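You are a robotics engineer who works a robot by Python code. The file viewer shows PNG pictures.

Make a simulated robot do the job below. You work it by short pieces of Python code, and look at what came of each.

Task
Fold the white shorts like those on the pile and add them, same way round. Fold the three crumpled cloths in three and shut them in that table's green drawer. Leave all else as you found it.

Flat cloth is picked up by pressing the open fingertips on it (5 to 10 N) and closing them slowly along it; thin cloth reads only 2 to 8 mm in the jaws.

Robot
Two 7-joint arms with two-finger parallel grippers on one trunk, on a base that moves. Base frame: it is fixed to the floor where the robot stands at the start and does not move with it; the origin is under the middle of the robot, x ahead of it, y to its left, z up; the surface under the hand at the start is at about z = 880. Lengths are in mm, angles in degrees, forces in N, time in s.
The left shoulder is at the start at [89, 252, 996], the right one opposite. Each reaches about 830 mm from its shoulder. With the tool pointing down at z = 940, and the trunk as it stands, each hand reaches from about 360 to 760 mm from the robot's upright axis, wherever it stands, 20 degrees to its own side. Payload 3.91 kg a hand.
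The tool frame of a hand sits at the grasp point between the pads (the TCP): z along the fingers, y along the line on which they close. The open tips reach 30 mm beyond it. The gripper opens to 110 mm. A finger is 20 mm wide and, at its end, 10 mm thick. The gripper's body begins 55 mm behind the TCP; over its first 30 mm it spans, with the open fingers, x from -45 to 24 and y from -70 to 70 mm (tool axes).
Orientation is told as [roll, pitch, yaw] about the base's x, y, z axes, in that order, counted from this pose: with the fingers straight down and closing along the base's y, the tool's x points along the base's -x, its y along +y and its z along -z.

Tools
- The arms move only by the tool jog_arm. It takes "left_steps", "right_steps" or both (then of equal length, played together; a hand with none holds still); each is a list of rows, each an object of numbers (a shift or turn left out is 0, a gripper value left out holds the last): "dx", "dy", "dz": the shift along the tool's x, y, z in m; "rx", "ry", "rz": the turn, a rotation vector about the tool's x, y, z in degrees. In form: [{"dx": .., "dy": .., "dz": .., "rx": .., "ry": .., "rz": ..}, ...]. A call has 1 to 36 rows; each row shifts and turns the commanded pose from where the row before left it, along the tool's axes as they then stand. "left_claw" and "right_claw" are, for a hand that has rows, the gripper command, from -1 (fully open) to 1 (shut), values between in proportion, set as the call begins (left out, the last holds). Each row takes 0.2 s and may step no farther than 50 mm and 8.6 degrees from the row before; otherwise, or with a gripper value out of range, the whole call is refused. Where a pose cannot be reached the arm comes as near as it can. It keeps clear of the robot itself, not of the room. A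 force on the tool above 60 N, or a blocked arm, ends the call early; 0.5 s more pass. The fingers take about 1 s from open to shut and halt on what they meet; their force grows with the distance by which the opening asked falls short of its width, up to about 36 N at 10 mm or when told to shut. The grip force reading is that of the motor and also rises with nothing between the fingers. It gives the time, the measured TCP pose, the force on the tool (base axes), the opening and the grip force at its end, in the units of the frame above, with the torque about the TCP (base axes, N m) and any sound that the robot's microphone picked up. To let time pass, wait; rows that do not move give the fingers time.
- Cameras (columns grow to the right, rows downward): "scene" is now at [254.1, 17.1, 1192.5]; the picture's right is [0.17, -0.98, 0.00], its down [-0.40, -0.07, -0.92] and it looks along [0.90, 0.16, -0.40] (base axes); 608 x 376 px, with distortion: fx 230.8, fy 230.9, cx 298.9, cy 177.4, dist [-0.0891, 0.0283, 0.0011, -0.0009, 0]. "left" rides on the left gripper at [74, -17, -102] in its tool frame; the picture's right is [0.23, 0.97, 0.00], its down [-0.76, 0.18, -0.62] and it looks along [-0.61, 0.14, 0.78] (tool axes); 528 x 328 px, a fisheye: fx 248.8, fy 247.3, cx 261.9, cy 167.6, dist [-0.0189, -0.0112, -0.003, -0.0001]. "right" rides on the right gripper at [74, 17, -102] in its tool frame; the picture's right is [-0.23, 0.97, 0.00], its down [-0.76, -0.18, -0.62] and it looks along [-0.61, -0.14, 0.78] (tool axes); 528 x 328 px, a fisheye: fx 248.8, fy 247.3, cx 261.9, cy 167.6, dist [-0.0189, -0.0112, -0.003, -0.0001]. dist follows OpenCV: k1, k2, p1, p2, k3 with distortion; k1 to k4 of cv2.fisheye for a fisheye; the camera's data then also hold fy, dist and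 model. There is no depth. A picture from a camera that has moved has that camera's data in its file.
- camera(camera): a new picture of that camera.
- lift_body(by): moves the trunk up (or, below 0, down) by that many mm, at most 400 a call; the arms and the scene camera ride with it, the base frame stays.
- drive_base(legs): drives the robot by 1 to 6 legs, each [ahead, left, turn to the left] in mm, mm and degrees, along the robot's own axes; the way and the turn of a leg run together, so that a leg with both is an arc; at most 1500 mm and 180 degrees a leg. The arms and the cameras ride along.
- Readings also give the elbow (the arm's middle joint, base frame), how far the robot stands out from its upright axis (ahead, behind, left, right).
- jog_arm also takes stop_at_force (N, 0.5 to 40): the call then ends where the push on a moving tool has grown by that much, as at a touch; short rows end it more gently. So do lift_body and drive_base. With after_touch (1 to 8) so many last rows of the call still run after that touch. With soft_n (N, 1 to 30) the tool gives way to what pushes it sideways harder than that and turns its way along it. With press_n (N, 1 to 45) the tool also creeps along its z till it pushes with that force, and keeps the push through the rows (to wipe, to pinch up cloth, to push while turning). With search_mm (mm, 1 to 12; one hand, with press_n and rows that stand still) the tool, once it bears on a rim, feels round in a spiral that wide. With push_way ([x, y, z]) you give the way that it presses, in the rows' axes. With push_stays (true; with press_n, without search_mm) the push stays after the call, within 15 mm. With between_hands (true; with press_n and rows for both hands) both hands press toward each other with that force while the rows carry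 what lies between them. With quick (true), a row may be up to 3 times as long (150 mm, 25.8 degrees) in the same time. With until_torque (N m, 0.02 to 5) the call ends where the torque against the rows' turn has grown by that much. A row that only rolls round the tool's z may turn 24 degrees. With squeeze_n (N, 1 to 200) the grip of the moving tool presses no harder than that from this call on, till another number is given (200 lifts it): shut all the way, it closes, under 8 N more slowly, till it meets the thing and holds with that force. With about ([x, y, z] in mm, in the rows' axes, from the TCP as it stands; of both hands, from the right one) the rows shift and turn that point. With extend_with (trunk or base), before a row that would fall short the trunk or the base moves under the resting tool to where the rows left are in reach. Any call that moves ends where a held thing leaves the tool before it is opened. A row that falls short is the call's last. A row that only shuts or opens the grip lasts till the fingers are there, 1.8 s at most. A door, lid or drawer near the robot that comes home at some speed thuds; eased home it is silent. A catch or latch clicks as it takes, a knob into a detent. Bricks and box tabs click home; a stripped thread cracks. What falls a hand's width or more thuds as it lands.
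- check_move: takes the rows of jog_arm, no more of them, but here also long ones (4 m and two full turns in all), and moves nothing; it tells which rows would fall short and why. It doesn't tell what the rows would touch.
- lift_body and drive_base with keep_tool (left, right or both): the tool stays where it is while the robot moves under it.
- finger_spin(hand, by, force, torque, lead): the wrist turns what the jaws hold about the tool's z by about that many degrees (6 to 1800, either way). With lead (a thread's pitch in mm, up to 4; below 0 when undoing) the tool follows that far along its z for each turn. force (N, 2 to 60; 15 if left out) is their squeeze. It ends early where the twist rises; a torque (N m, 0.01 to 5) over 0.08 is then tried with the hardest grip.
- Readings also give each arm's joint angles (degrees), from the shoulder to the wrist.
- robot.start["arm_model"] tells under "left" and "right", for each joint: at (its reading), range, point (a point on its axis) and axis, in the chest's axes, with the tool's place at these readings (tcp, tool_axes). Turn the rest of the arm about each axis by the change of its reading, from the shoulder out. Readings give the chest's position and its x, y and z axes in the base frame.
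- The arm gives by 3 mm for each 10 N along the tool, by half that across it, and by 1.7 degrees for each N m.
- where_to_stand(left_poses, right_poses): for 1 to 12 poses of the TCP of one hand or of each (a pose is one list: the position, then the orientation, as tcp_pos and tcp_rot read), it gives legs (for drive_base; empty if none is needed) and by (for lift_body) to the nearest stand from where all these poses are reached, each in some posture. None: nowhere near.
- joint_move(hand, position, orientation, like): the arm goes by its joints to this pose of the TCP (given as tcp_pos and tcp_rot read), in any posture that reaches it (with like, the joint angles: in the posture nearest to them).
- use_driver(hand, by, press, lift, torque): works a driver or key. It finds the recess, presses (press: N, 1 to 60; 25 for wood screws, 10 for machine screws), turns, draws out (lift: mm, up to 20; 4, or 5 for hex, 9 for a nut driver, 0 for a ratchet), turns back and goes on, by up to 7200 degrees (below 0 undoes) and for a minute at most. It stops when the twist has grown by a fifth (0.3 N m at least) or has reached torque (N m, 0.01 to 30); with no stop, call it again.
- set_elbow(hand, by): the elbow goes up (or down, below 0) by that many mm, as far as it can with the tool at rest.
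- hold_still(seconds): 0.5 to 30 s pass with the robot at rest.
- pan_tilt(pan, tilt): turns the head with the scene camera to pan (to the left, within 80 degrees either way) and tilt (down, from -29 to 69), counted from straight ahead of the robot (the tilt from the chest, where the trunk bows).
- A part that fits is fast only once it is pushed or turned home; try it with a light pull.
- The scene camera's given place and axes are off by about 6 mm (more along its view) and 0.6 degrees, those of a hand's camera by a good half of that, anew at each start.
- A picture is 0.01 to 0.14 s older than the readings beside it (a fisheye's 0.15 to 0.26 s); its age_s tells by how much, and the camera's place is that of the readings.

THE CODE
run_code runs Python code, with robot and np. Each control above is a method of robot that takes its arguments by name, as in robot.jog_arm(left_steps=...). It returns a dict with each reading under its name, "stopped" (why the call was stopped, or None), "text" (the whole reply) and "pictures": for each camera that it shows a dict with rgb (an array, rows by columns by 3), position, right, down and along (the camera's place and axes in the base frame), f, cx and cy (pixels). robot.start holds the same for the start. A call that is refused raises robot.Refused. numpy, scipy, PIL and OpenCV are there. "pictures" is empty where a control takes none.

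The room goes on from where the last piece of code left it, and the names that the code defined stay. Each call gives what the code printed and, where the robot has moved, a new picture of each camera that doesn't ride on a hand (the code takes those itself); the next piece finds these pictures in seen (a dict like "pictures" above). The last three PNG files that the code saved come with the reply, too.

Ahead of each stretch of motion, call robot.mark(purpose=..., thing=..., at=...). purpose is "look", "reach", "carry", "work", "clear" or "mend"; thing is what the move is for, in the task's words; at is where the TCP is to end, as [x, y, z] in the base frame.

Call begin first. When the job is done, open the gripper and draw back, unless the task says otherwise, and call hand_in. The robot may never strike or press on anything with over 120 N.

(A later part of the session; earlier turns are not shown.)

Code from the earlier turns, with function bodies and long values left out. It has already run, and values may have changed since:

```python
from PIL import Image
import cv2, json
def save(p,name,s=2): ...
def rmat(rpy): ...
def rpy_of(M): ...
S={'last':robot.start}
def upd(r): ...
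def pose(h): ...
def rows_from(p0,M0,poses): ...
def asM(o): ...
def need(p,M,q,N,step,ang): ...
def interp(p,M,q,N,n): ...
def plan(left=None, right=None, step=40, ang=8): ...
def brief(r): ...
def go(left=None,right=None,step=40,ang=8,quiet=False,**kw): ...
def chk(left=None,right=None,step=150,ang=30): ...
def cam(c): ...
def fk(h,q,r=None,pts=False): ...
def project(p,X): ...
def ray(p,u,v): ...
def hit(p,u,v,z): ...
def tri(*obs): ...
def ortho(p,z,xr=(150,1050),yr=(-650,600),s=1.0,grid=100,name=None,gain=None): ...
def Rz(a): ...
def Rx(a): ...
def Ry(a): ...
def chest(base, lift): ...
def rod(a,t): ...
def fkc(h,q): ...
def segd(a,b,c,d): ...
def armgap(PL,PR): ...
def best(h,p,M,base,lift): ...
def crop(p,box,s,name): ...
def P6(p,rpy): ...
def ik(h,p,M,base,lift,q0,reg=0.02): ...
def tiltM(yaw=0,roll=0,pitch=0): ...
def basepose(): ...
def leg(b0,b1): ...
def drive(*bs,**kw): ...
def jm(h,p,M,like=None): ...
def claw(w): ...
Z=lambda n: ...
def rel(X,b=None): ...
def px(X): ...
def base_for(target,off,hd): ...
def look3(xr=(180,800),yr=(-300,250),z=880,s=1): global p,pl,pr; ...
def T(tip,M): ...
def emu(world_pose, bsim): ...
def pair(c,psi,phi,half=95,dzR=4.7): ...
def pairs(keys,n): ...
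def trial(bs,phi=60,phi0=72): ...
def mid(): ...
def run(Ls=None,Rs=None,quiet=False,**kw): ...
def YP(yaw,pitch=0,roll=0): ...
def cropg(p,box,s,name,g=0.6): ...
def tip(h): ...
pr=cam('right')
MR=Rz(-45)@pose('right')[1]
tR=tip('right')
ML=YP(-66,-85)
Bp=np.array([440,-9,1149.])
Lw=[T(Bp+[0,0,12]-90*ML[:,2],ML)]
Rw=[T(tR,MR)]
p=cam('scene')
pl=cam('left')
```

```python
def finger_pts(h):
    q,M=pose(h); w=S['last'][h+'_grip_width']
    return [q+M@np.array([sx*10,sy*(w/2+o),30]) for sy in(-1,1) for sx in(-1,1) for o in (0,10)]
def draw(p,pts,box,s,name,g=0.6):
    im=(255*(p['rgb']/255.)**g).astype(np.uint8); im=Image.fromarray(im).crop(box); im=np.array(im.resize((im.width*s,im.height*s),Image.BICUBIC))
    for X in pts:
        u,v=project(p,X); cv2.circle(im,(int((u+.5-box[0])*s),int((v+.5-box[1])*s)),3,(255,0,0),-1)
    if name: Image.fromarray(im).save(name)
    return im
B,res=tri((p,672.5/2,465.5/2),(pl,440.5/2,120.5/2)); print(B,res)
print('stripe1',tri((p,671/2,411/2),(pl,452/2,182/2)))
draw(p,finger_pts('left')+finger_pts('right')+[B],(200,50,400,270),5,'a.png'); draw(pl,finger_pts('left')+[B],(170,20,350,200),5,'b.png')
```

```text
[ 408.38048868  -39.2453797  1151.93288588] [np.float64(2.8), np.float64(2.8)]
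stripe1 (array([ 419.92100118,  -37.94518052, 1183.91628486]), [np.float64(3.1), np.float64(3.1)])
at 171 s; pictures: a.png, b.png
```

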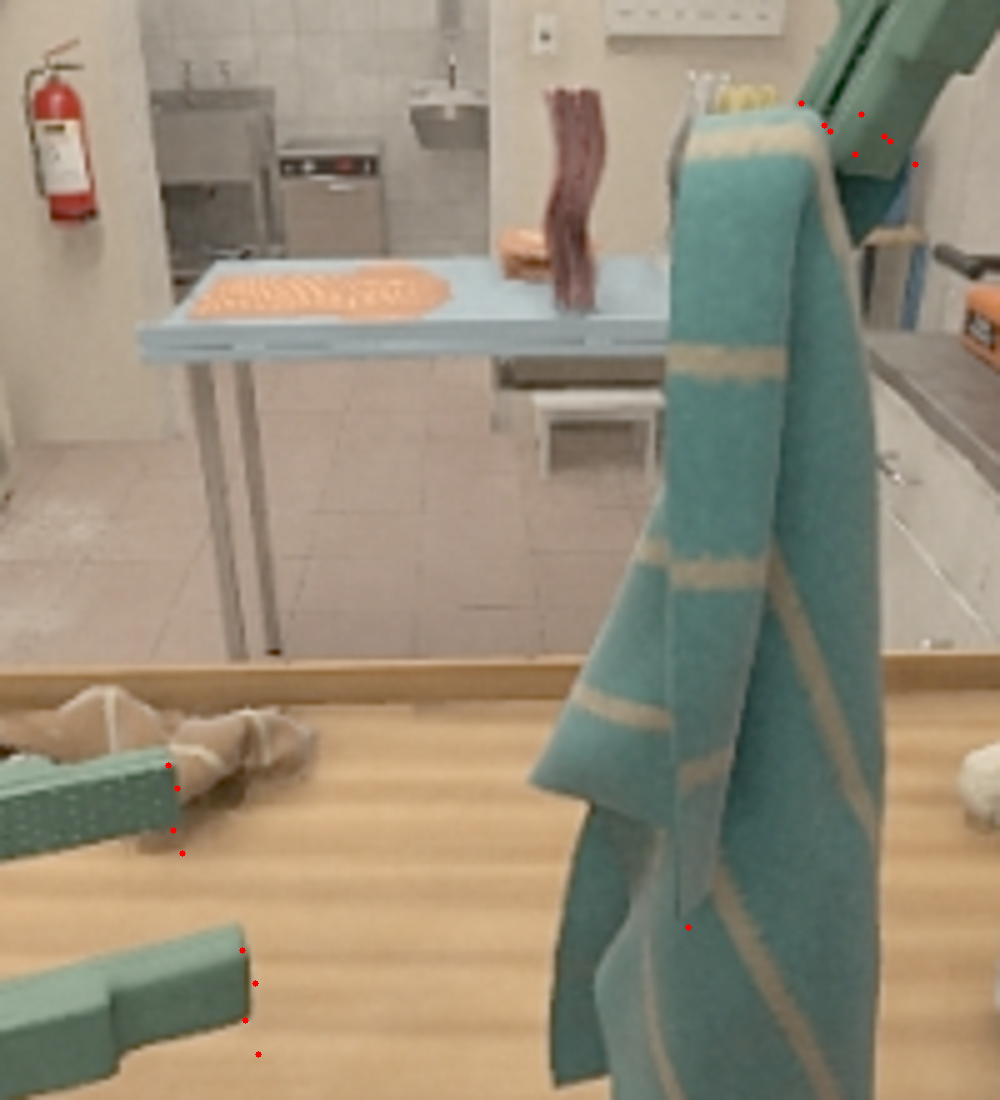

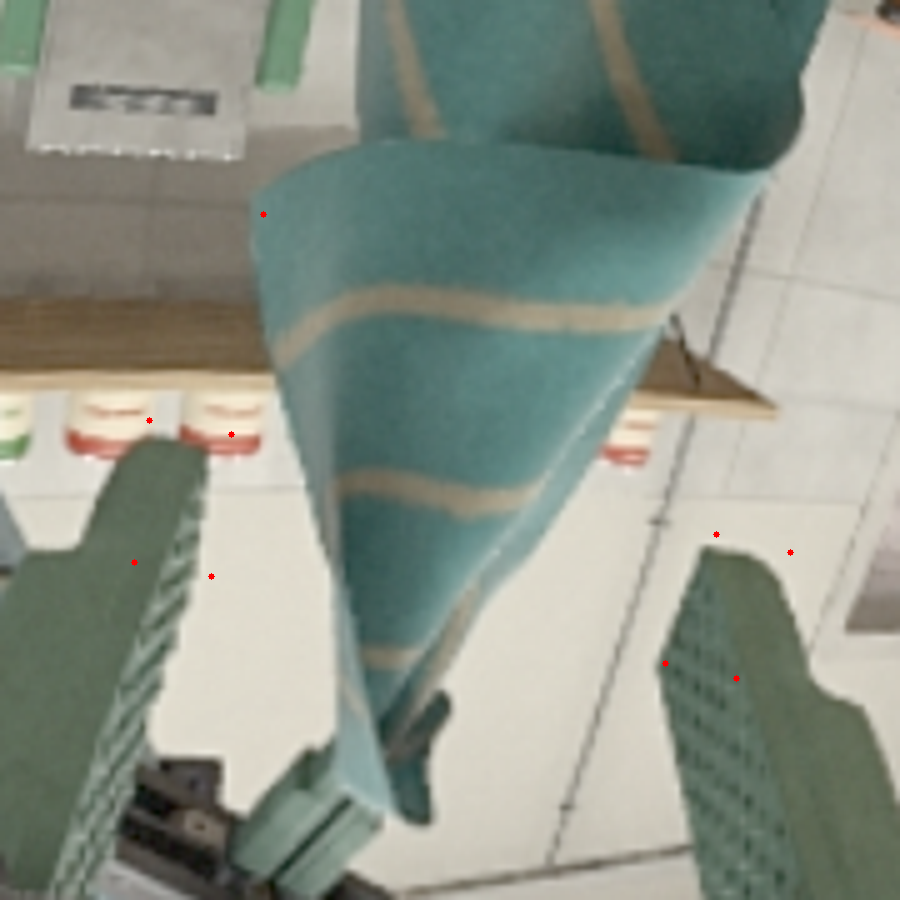

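```python
def line(h,q,M,n): return interp(*pose(h),np.array(q,float),asM(M),n)
ML=YP(-35,-85); Bp=B+[100,0,0]
Lt=T(Bp+[0,0,16]-45*ML[:,2],ML); Rt=(pose('right')[0]+[100,0,0],pose('right')[1])
chk(left=[Lt,T(Bp+[0,0,16]+25*ML[:,2],ML)],right=[Rt,Rt],step=30,ang=8)
robot.mark(purpose='reach',thing='teal cloth',at=Lt[0].tolist())
r=run(line('left',*Lt,6),line('right',*Rt,6))
r=upd(robot.hold_still(seconds=1))
p=cam('scene'); pl=cam('left'); save(pl,'l.png'); save(p,'s.png')
```

```text
left hand would fall short: row 3, 4 (row 3: joint 1, 5 at its end (1 is at the shoulder); short by 5.0 mm and 2.0 degrees; another posture of the arm reaches the last pose; with extend_with the robot looks for a place from which the rows are in reach)
t=172.8 stopped=None base=[5.2, 1.7, 8.4]
 left [431.6, 32.0, 1172.3] [-3.2, -85.2, -41.0] F[-0.7, -0.3, -0.7] w59.5 g0.1
 right [562.9, -89.3, 1348.8] [-23.9, -8.5, 117.0] F[0.1, 0.3, -0.9] w2.5 g18.6
 left hand out of reach, approached as far as the arm can: row 5 (row 5: joint 1, 5 at its end (1 is at the shoulder); short by 14.0 mm and 4.0 degrees) | left joints allow a turn about the tool's z of: [140.0, -200.0] | right joints allow a turn about the tool's z of: [230.0, -110.0]
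at 175 s; pictures: scene, l.png, s.png
```

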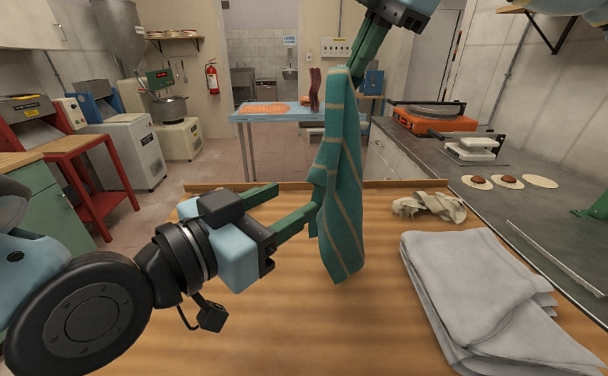

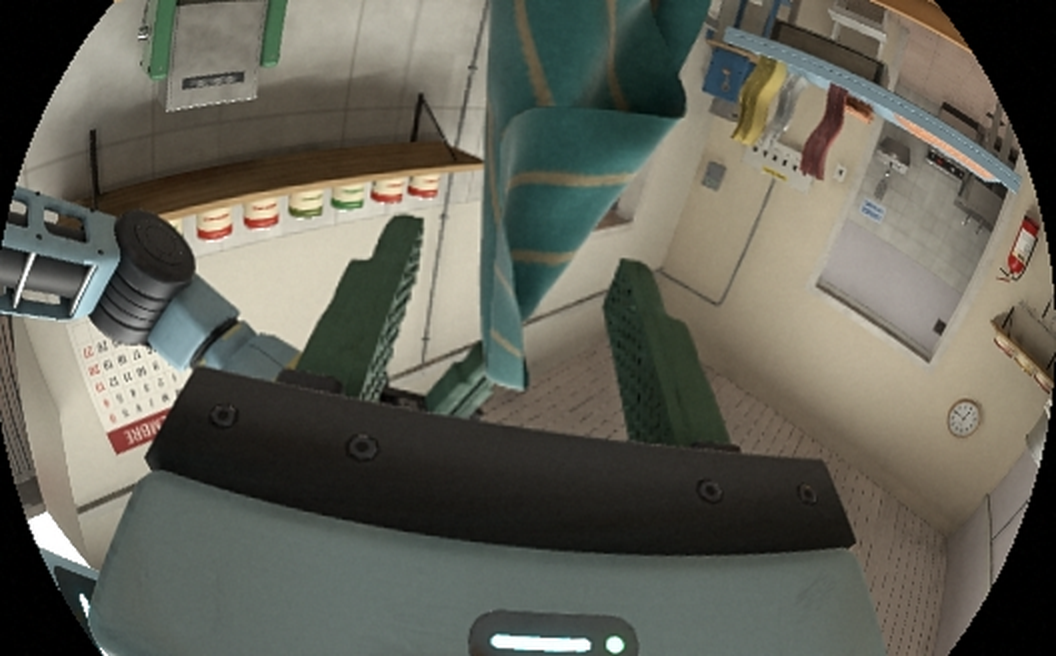

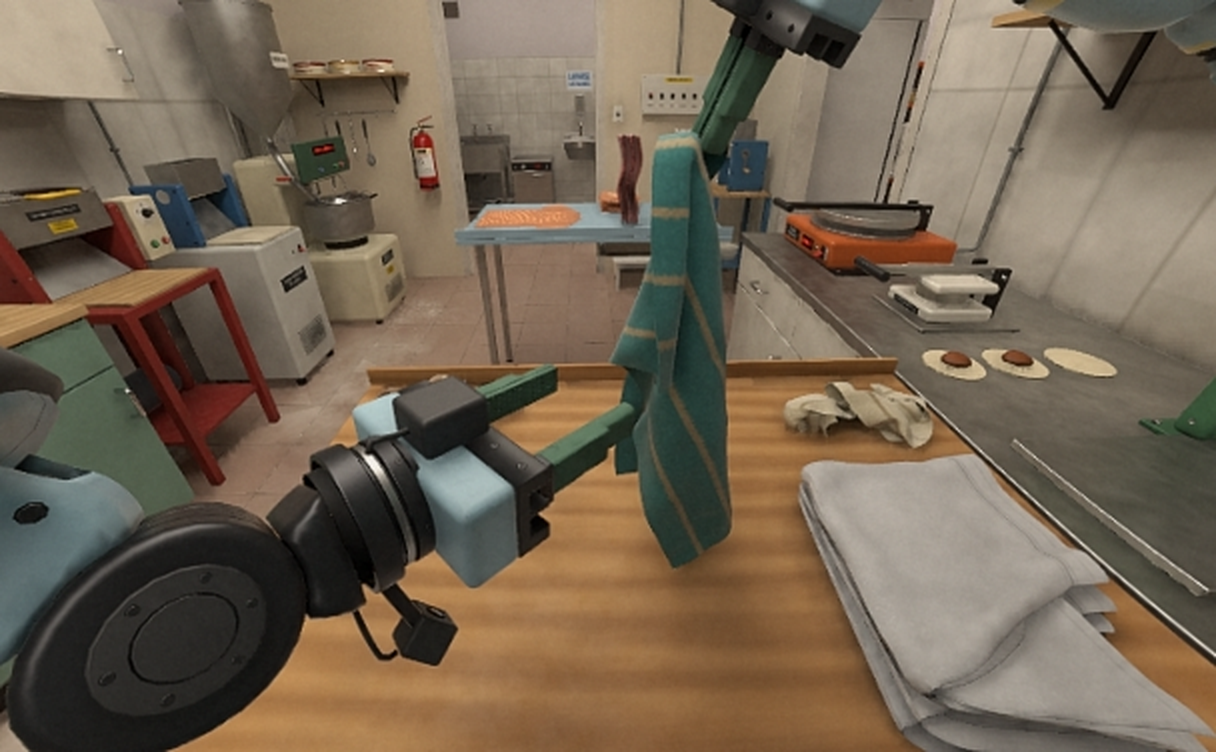

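```python
print(S['last']['left_joint angles'],S['last']['right_joint angles'])
Bp=B+[82,0,0]
draw(p,[Bp],(280,130,380,250),8,'a.png'); draw(pl,[Bp],(210,30,310,200),6,'b.png')
print(project(p,Bp),project(pl,Bp))
```

```text
[169.5, 18.8, -135.2, 138.1, 163.9, 50.2, -28.5] [150.9, 29.9, -79.4, 71.0, 108.0, -100.6, -57.7]
(array(327.8396566), array(196.1520966)) (array(253.30909736), array(76.37955542))
at 175 s; pictures: a.png, b.png
```

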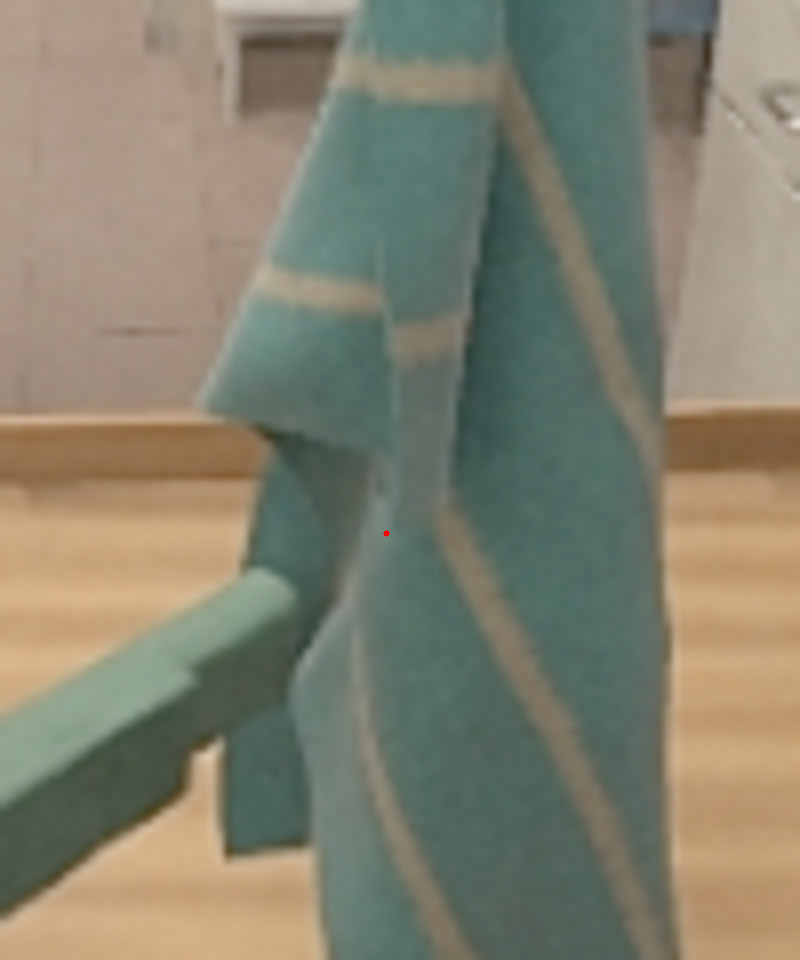

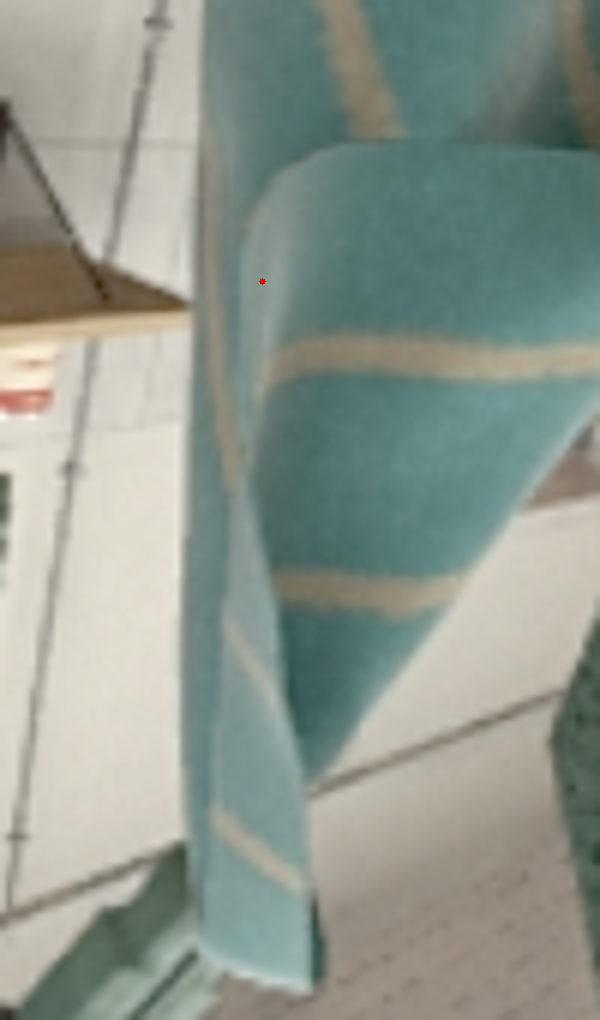

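```python
def ok(left=None,right=None,step=60,ang=15):
    r=robot.check_move(**plan(left,right,step,ang)); 
    good=r['text'].strip().startswith('every row')
    if not good: print('CHECK:',r['text'])
    return good
def okrows(Ls=None,Rs=None):
    a={}
    if Ls: a['left_steps']=rows_from(*pose('left'),[(q,asM(M)) for q,M in Ls])
    if Rs: a['right_steps']=rows_from(*pose('right'),[(q,asM(M)) for q,M in Rs])
    r=robot.check_move(**a); good=r['text'].strip().startswith('every row')
    if not good: print('CHECK:',r['text'])
    return good
Bn=np.array([490,-40.5,1153.]); zl=pose('left')[1][:,2]
tgt=tip('left')-26*zl-[0,0,14]; d=tgt-Bn; print(d)
Rs=line('right',pose('right')[0]+d,pose('right')[1],6)
if okrows(None,Rs):
    robot.mark(purpose='work',thing='teal cloth',at=Rs[-1][0].tolist())
    r=run(None,Rs+[Rs[-1]]*3)
    p=cam('scene'); pl=cam('left'); save(pl,'l.png'); cropg(p,(220,120,380,260),6,'a.png')
```

```text
[-55.53809675  69.82550017   4.96584364]
t=176.7 stopped=None base=[5.2, 1.7, 8.4]
 left [431.6, 32.1, 1172.2] [-3.3, -85.2, -40.9] F[-0.6, -0.2, -0.8] w59.5 g0.1
 right [507.6, -18.9, 1353.5] [-23.8, -8.5, 117.0] F[0.1, 0.2, -0.6] w2.5 g18.2
 right joints allow a turn about the tool's z of: [220.0, -130.0]
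at 178 s; pictures: scene, l.png, a.png
```

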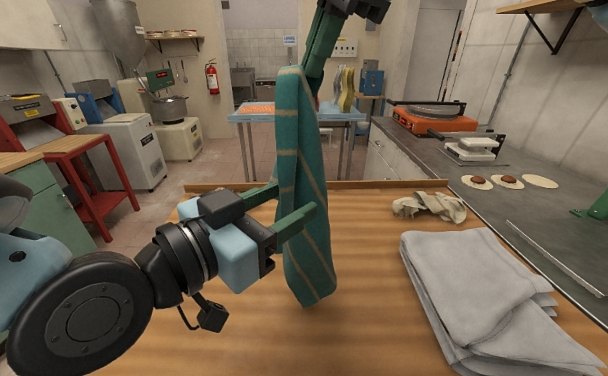

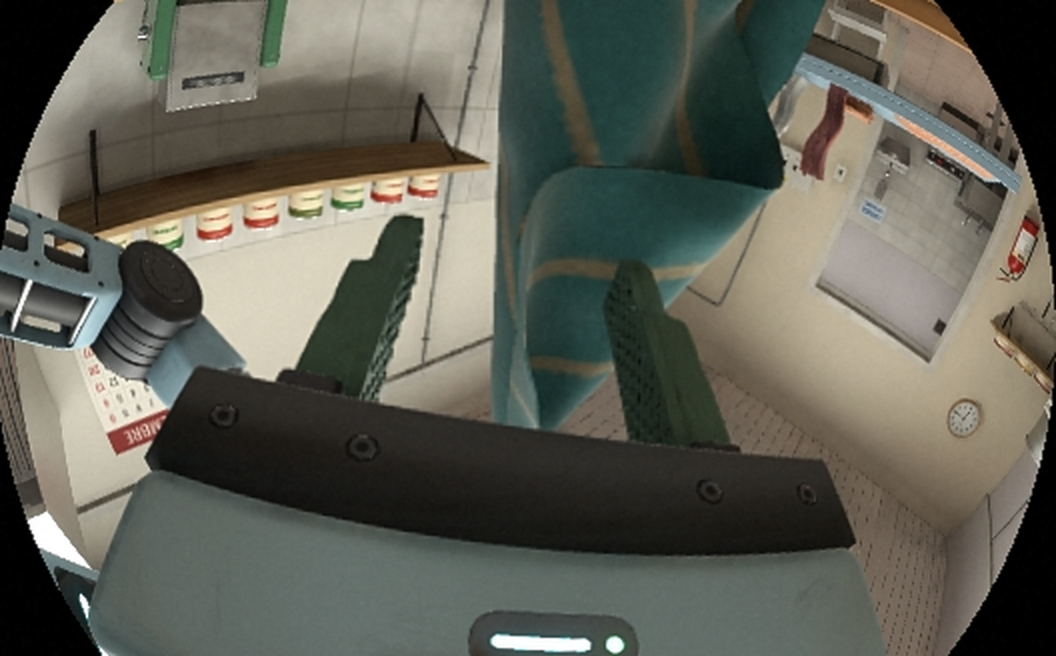

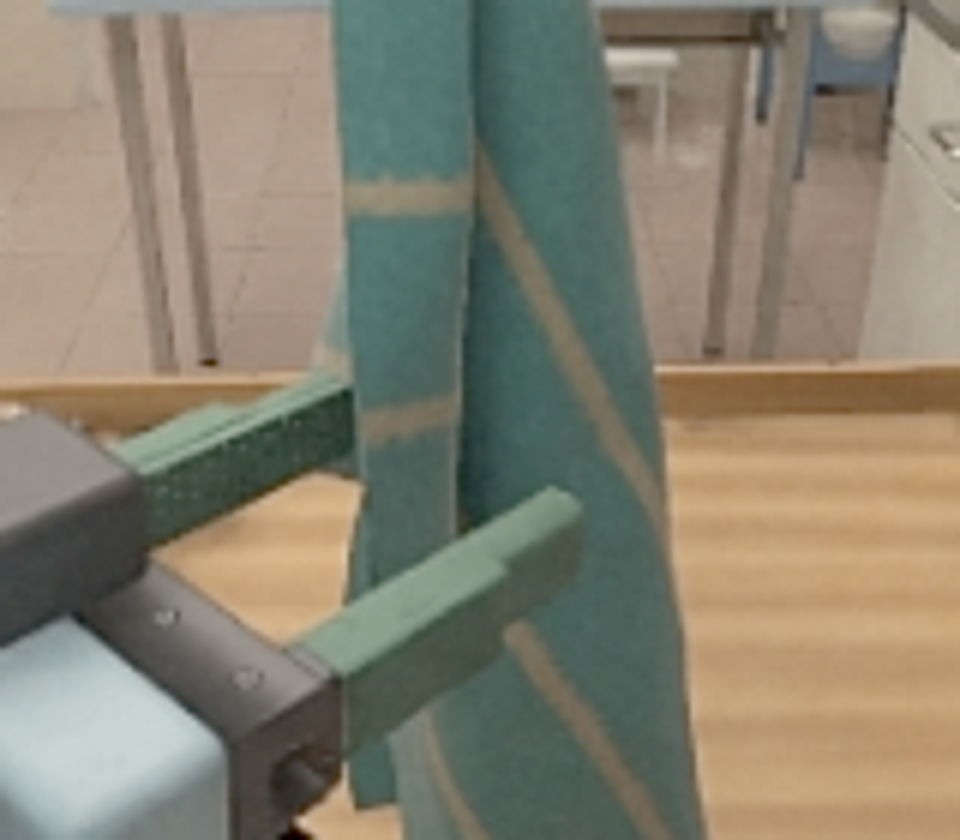

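```python
robot.mark(purpose='work',thing='teal cloth',at=[520,130,1360])
r=upd(robot.jog_arm(left_steps=Z(2),left_claw=1,squeeze_n=20)); brief(r)
Lw=[T([490,90,1230],YP(-70,-60)),T([520,130,1325],YP(-90,-20))]
Rw=[T([520,-30,1326],YP(105,-20)),T([520,-50,1330],YP(90,-20))]
print(ok(Lw,Rw,30,8))
pl=cam('left'); save(pl,'l.png')
```

```text
t=181.5 stopped=None base=[5.2, 1.7, 8.4]
 left [431.8, 31.9, 1172.1] [-3.2, -85.2, -41.0] F[-0.5, -0.2, -0.8] w2.1 g22.0
 right [507.9, -19.2, 1353.3] [-23.8, -8.5, 117.0] F[0.2, 0.3, -0.7] w2.5 g18.3
 left joints allow a turn about the tool's z of: [140.0, -200.0]
True
at 182 s; pictures: scene, l.png
```

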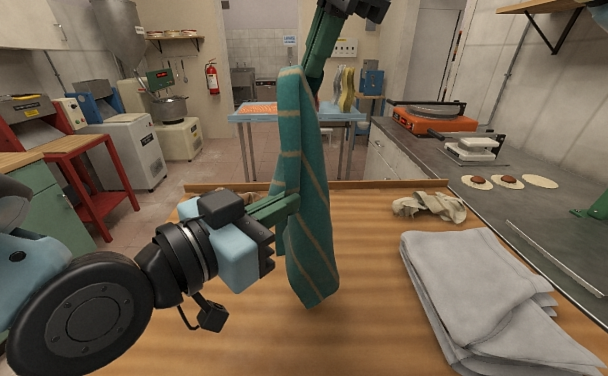

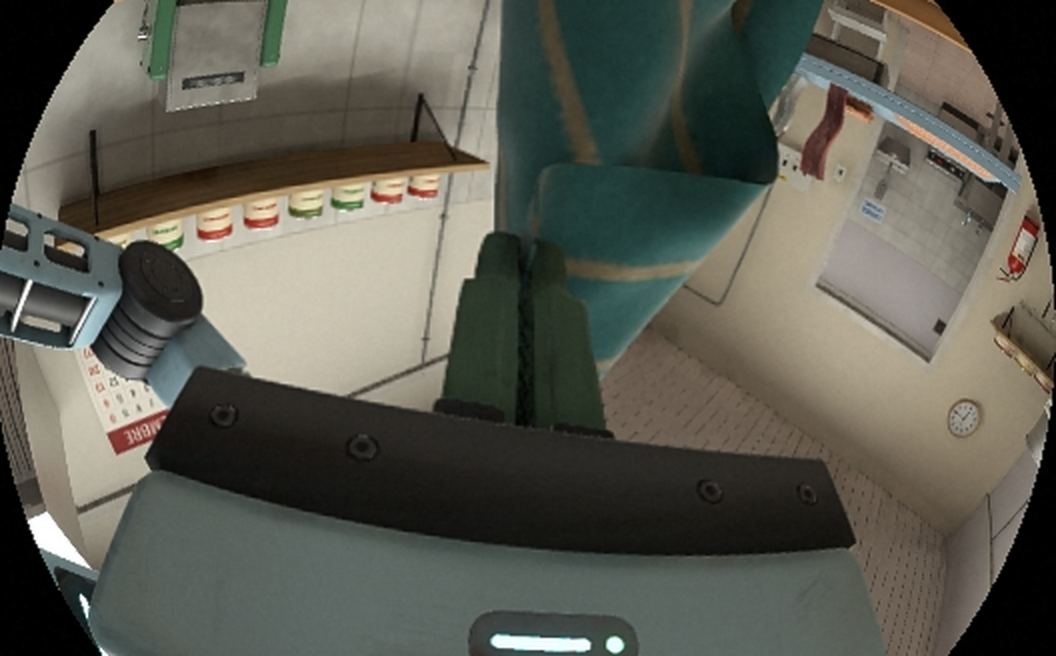

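```python
r=go(Lw,Rw,step=25,ang=8)
r=upd(robot.hold_still(seconds=0.8))
p=cam('scene'); pl=cam('left'); pr=cam('right'); save(p,'s.png'); save(pl,'l.png'); save(pr,'r.png'); print(r['left_joint angles'],r['right_joint angles'])
```

```text
t=185.5 stopped=None base=[5.2, 1.7, 8.4]
 left [519.3, 139.7, 1354.0] [0.1, -19.9, -89.8] F[-0.3, 0.4, -0.4] w2.1 g22.0
 right [519.7, -61.2, 1357.6] [-0.2, -20.1, 89.9] F[0.2, 0.8, -0.2] w2.5 g18.2
 left joints allow a turn about the tool's z of: [120.0, -230.0] | right joints allow a turn about the tool's z of: [210.0, -140.0]
[154.0, 7.5, -90.8, 39.5, 131.7, -110.2, -51.5] [151.7, 24.1, -79.5, 62.2, 123.2, -109.0, -27.9]
at 188 s; pictures: scene, s.png, l.png, r.png
```

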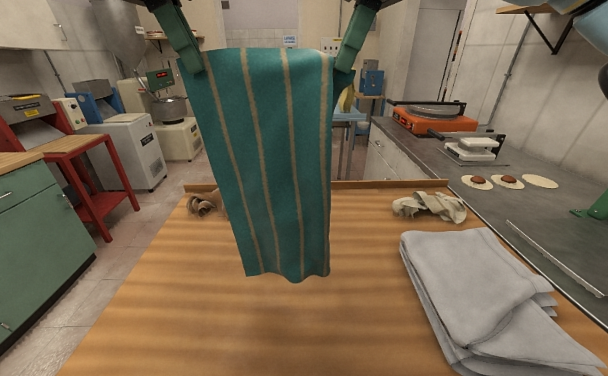

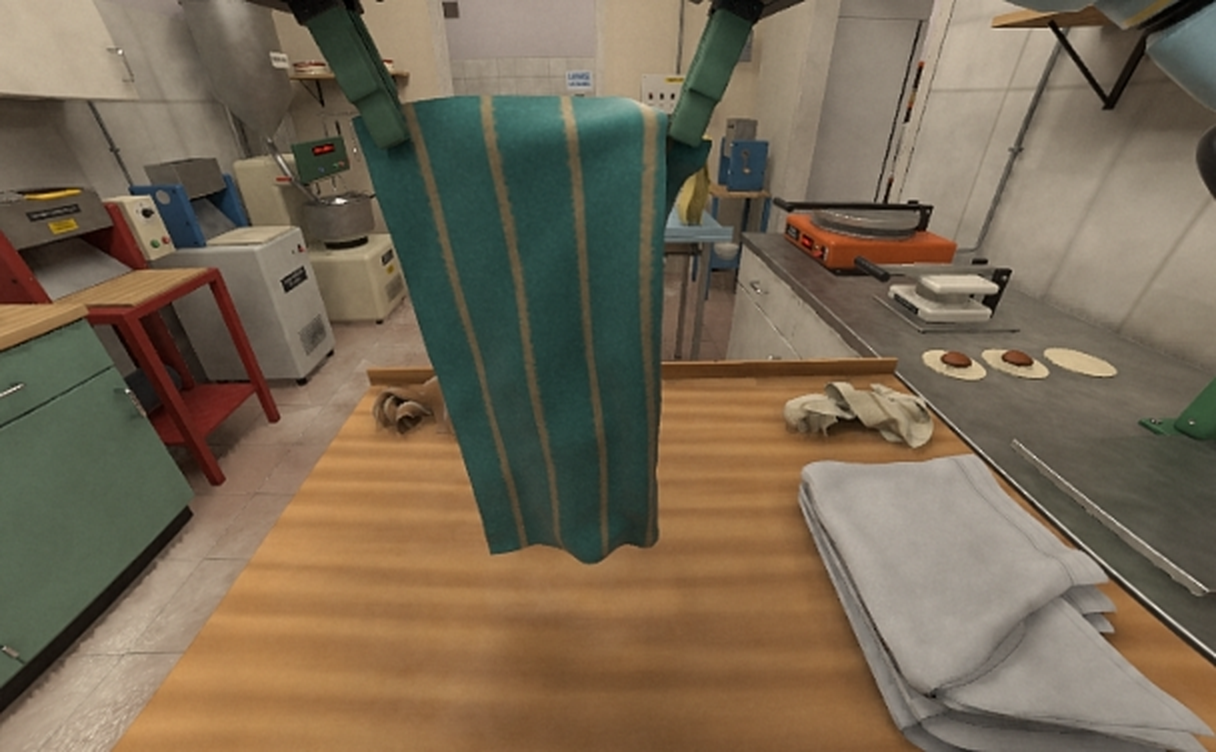

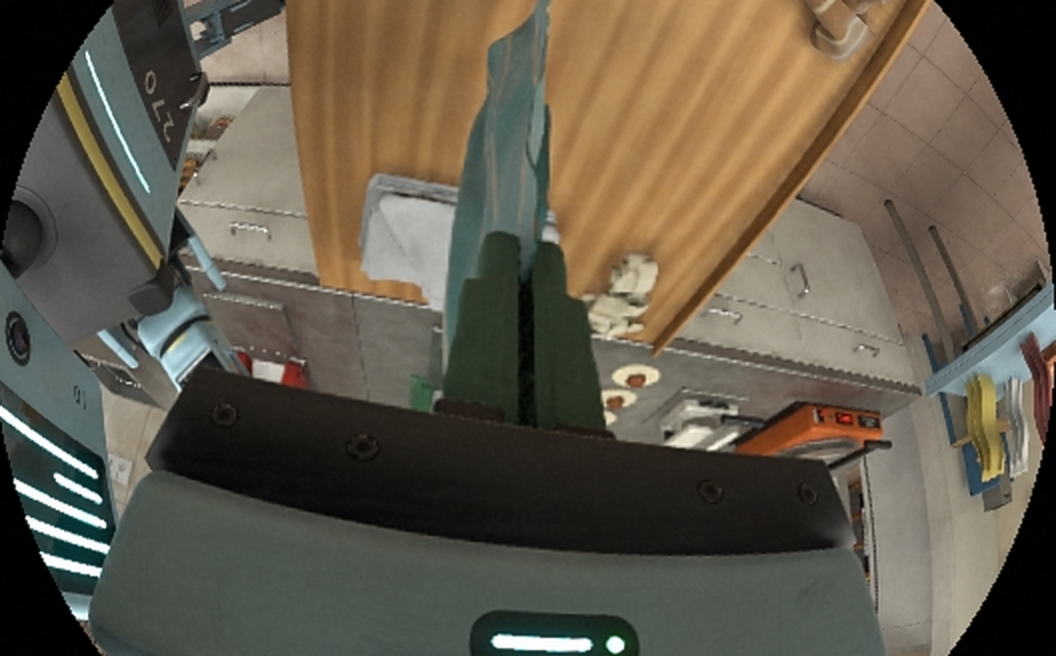

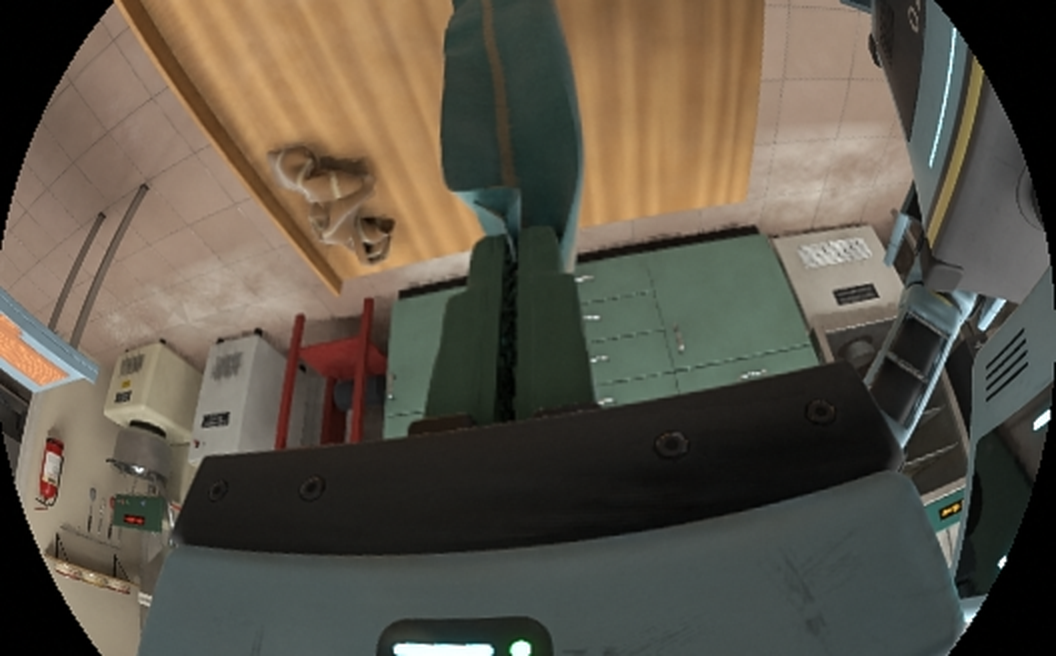

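```python
robot.mark(purpose='work',thing='teal cloth',at=[520,-85,1357])
r=run(line('left',pose('left')[0]+[0,20,0],pose('left')[1],5),line('right',pose('right')[0]+[0,-20,0],pose('right')[1],5),stop_at_force=2.5)
p=cam('scene'); pl=cam('left'); pr=cam('right'); save(p,'s.png'); save(pl,'l.png'); save(pr,'r.png')
```

```text
t=189.0 stopped=None base=[5.2, 1.7, 8.4]
 left [519.4, 158.4, 1354.8] [0.1, -20.0, -89.9] F[-0.2, -1.7, -0.2] w2.1 g21.8
 right [520.2, -81.5, 1358.2] [-0.2, -20.2, 90.0] F[0.0, 2.5, -0.3] w2.5 g18.1
 left joints allow a turn about the tool's z of: [120.0, -230.0] | right joints allow a turn about the tool's z of: [210.0, -140.0]
at 191 s; pictures: scene, s.png, l.png, r.png
```

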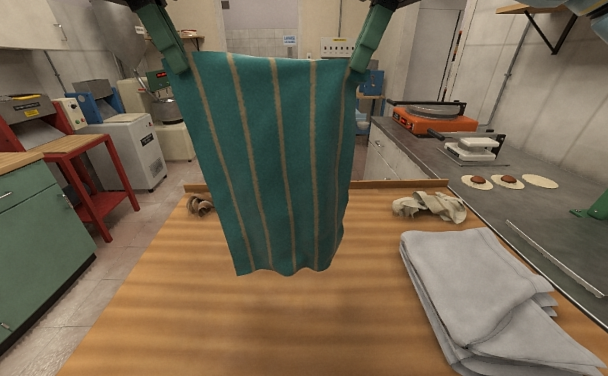

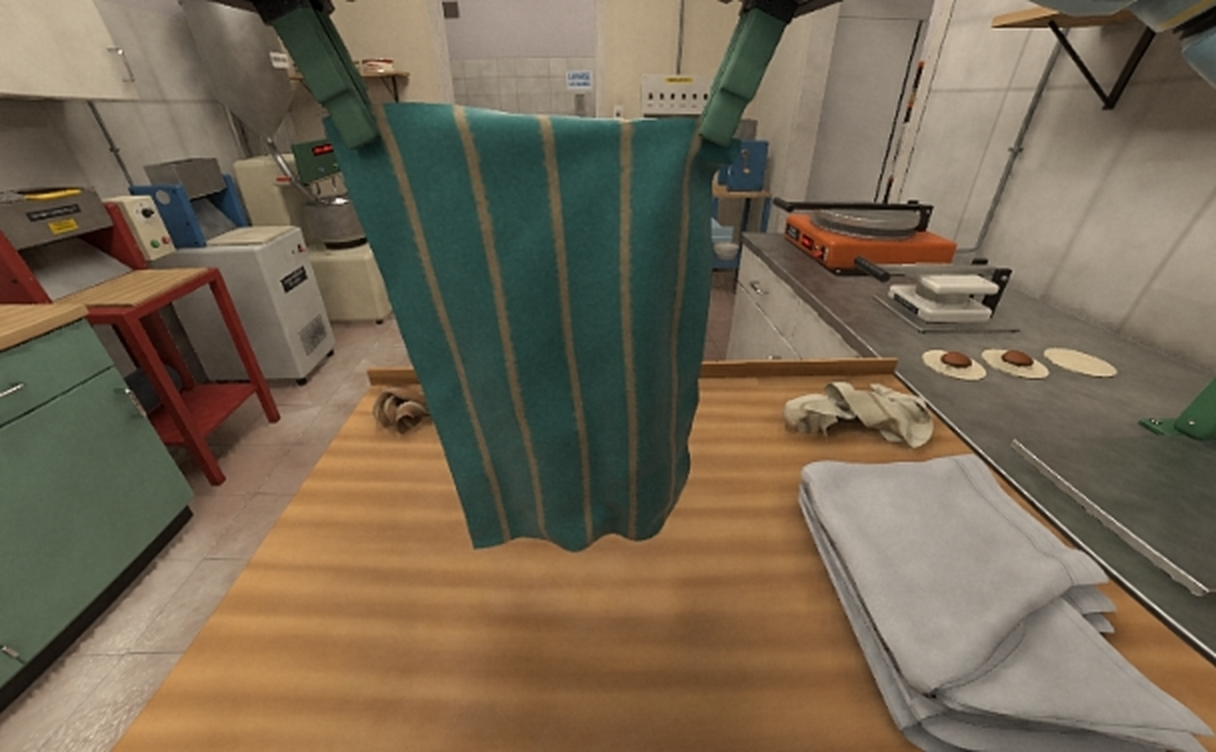

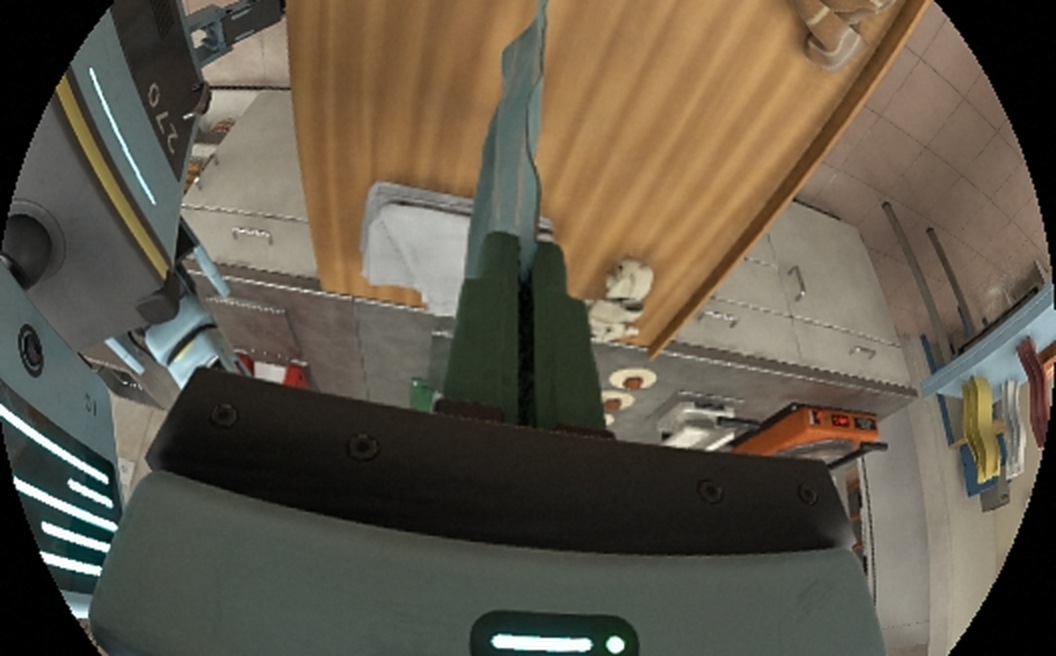

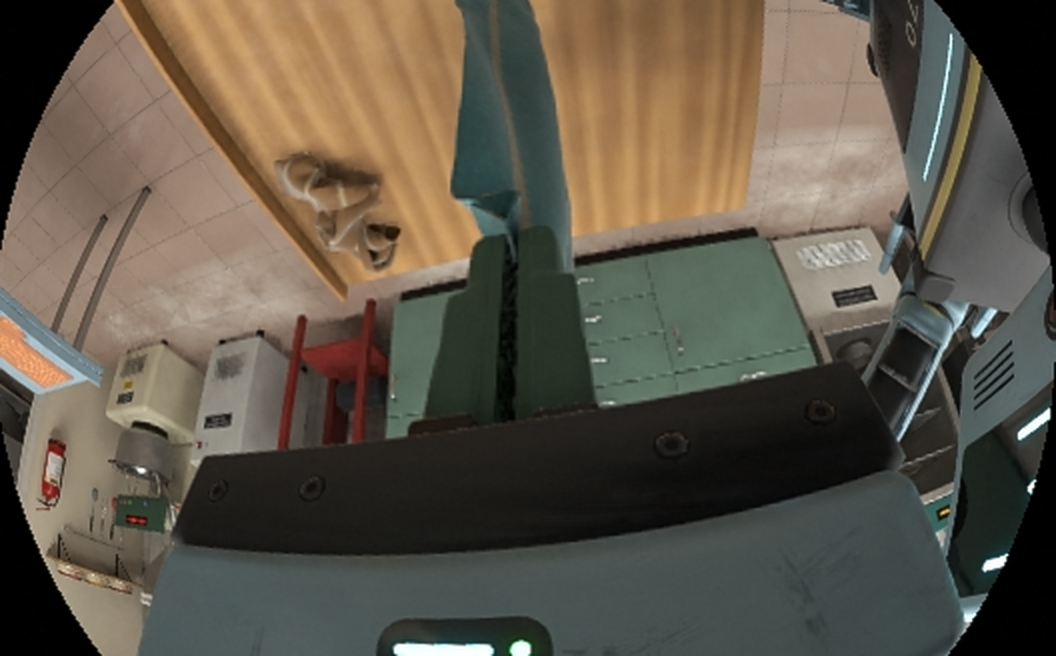

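```python
def hitx(p,u,v,x):
    d=ray(p,u,v); return p['position']+d*(x-p['position'][0])/d[0]
print(tip('left'),tip('right'))
for uv in ((473,547),(326,118),(390,102),(580,551),(690,470)): print(uv,hitx(p,uv[0]/2,uv[1]/2,525).round())
def hold(c,half,tilt,lean=12,psi=0,dzR=4.0):
    # two corner holds, closing along x; tilt>0: fingers point toward the robot
    c=np.array(c,float); G=Rz(psi)@Ry(tilt); e=Rz(psi)@[0,half,0.]
    return T(c+e,G@YP(-90,-lean)), T(c-e+[0,0,dzR],G@YP(90,-lean))
def holds(keys,n,half,**kw):
    out=[]
    for (a,b_),m in zip(zip(keys[:-1],keys[1:]),n):
        for i in range(1,m+1):
            v=np.array(a,float)+(np.array(b_,float)-a)*i/m; out.append(hold(v[:3],half,v[3],**kw))
    return [o[0] for o in out],[o[1] for o in out]
bs=np.array([-135,275,0.])
keys=[[560,250,1265,-45],[540,250,1225,-45],[255,250,992,0],[362,250,892,40],[400,250,935,35]]
L2,R2=holds([keys[0]]+keys,[1,1,8,5,2],107)
print(okrows([emu(x,bs) for x in L2],[emu(x,bs) for x in R2]))
```

```text
[ 519.47026787  148.13951834 1326.60926431] [ 520.30471954  -71.14111714 1330.04538085]
(473, 547) [525. 136. 932.]
(326, 118) [ 525.  174. 1340.]
(390, 102) [ 525.  131. 1348.]
(580, 551) [525.  22. 922.]
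(690, 470) [ 525.  -85. 1038.]
True
at 191 s; pictures: scene
```

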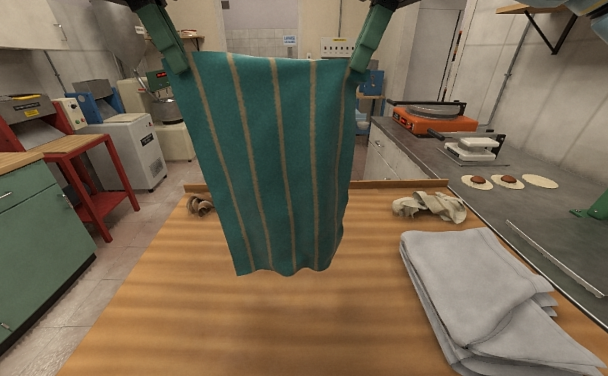

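```python
robot.mark(purpose='carry',thing='teal cloth',at=[255,143,1030])
upd(robot.pan_tilt(pan=0,tilt=48))
r=drive([-135,275,0])
Lh,Rh=hold([565,250,1290],107,-40)
L1=line('left',*Lh,8); R1=line('right',*Rh,8)
L2,R2=holds([[565,250,1290,-40],[548,250,1228,-40],[258,250,998,0]],[4,16],107)
if okrows(L1+L2,R1+R2):
    r=run(L1+[L1[-1]]*2+L2,R1+[R1[-1]]*2+R2)
    p=cam('scene'); pl=cam('left'); pr=cam('right'); save(p,'s.png')
    Image.fromarray(np.hstack([ortho(q,880,xr=(200,620),yr=(60,440),s=1.4,grid=50) for q in (p,pr,pl)])).save('a.png')
```

```text
t=195.6 stopped=None base=[-132.0, 264.3, -0.1]
 left [401.6, 350.7, 1354.5] [0.1, -20.0, -98.1] F[-0.4, -1.4, -0.1] w2.1 g22.1
 right [367.4, 112.9, 1357.9] [-0.2, -20.2, 81.7] F[0.6, 2.0, -0.6] w2.5 g18.3
t=203.5 stopped=None base=[-132.0, 264.3, -0.1]
 left [257.7, 364.5, 1028.0] [-0.1, -12.0, -90.1] F[-0.2, 0.3, -0.3] w2.1 g22.0
 right [258.8, 137.7, 1031.9] [0.0, -11.7, 90.0] F[0.2, 0.2, -0.5] w2.5 g18.6
 left joints allow a turn about the tool's z of: [160.0, -200.0] | right joints allow a turn about the tool's z of: [200.0, -160.0]
at 204 s; pictures: scene, s.png, a.png
```

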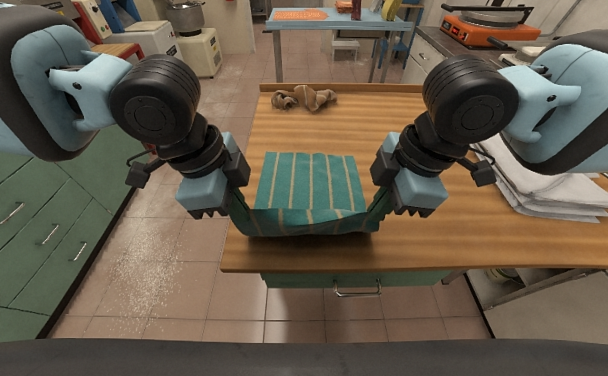

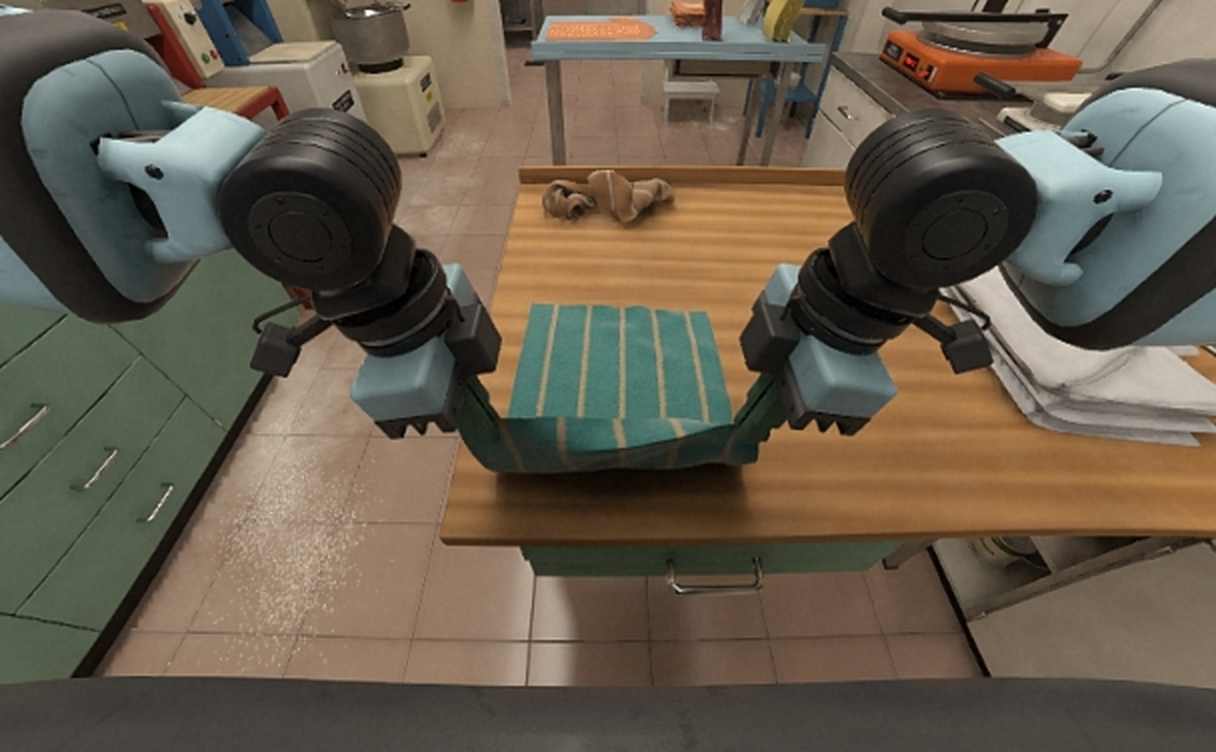

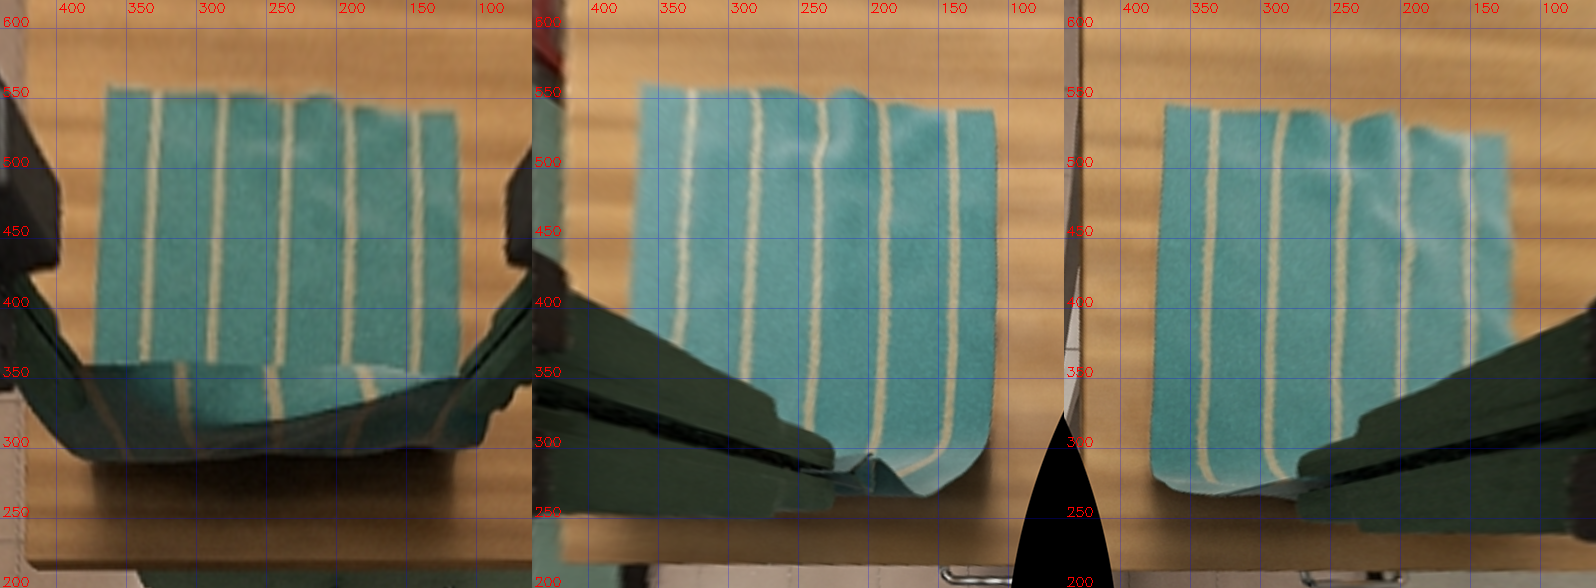

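```python
robot.mark(purpose='work',thing='teal cloth',at=[380,140,920])
def holdk(keys,n,half,lean=12):
    out=[]
    for (a,b_),m in zip(zip(keys[:-1],keys[1:]),n):
        for i in range(1,m+1):
            v=np.array(a,float)+(np.array(b_,float)-a)*i/m; out.append(hold(v[:3],half,v[3],lean=lean,psi=v[4]))
    return [o[0] for o in out],[o[1] for o in out]
L2,R2=holdk([[258,250,998,0,0],[262,249,972,8,-1],[335,247,912,30,-5],[374,246,892,40,-7]],[2,6,4],107,lean=10)
if okrows(L2,R2):
    r=run(L2,R2)
    p=cam('scene'); pl=cam('left'); pr=cam('right'); save(pl,'l.png'); save(pr,'r.png'); save(p,'s.png')
```

```text
t=206.8 stopped=None base=[-132.0, 264.3, -0.1]
 left [406.8, 355.8, 914.9] [-40.5, -7.6, -90.5] F[-0.3, 0.8, 0.3] w2.1 g21.7
 right [379.1, 132.6, 918.2] [40.5, -8.0, 76.5] F[-0.1, 0.6, -0.3] w2.5 g18.0
 left joints allow a turn about the tool's z of: [110.0, -240.0] | right joints allow a turn about the tool's z of: [230.0, -140.0]
at 207 s; pictures: scene, l.png, r.png, s.png
```

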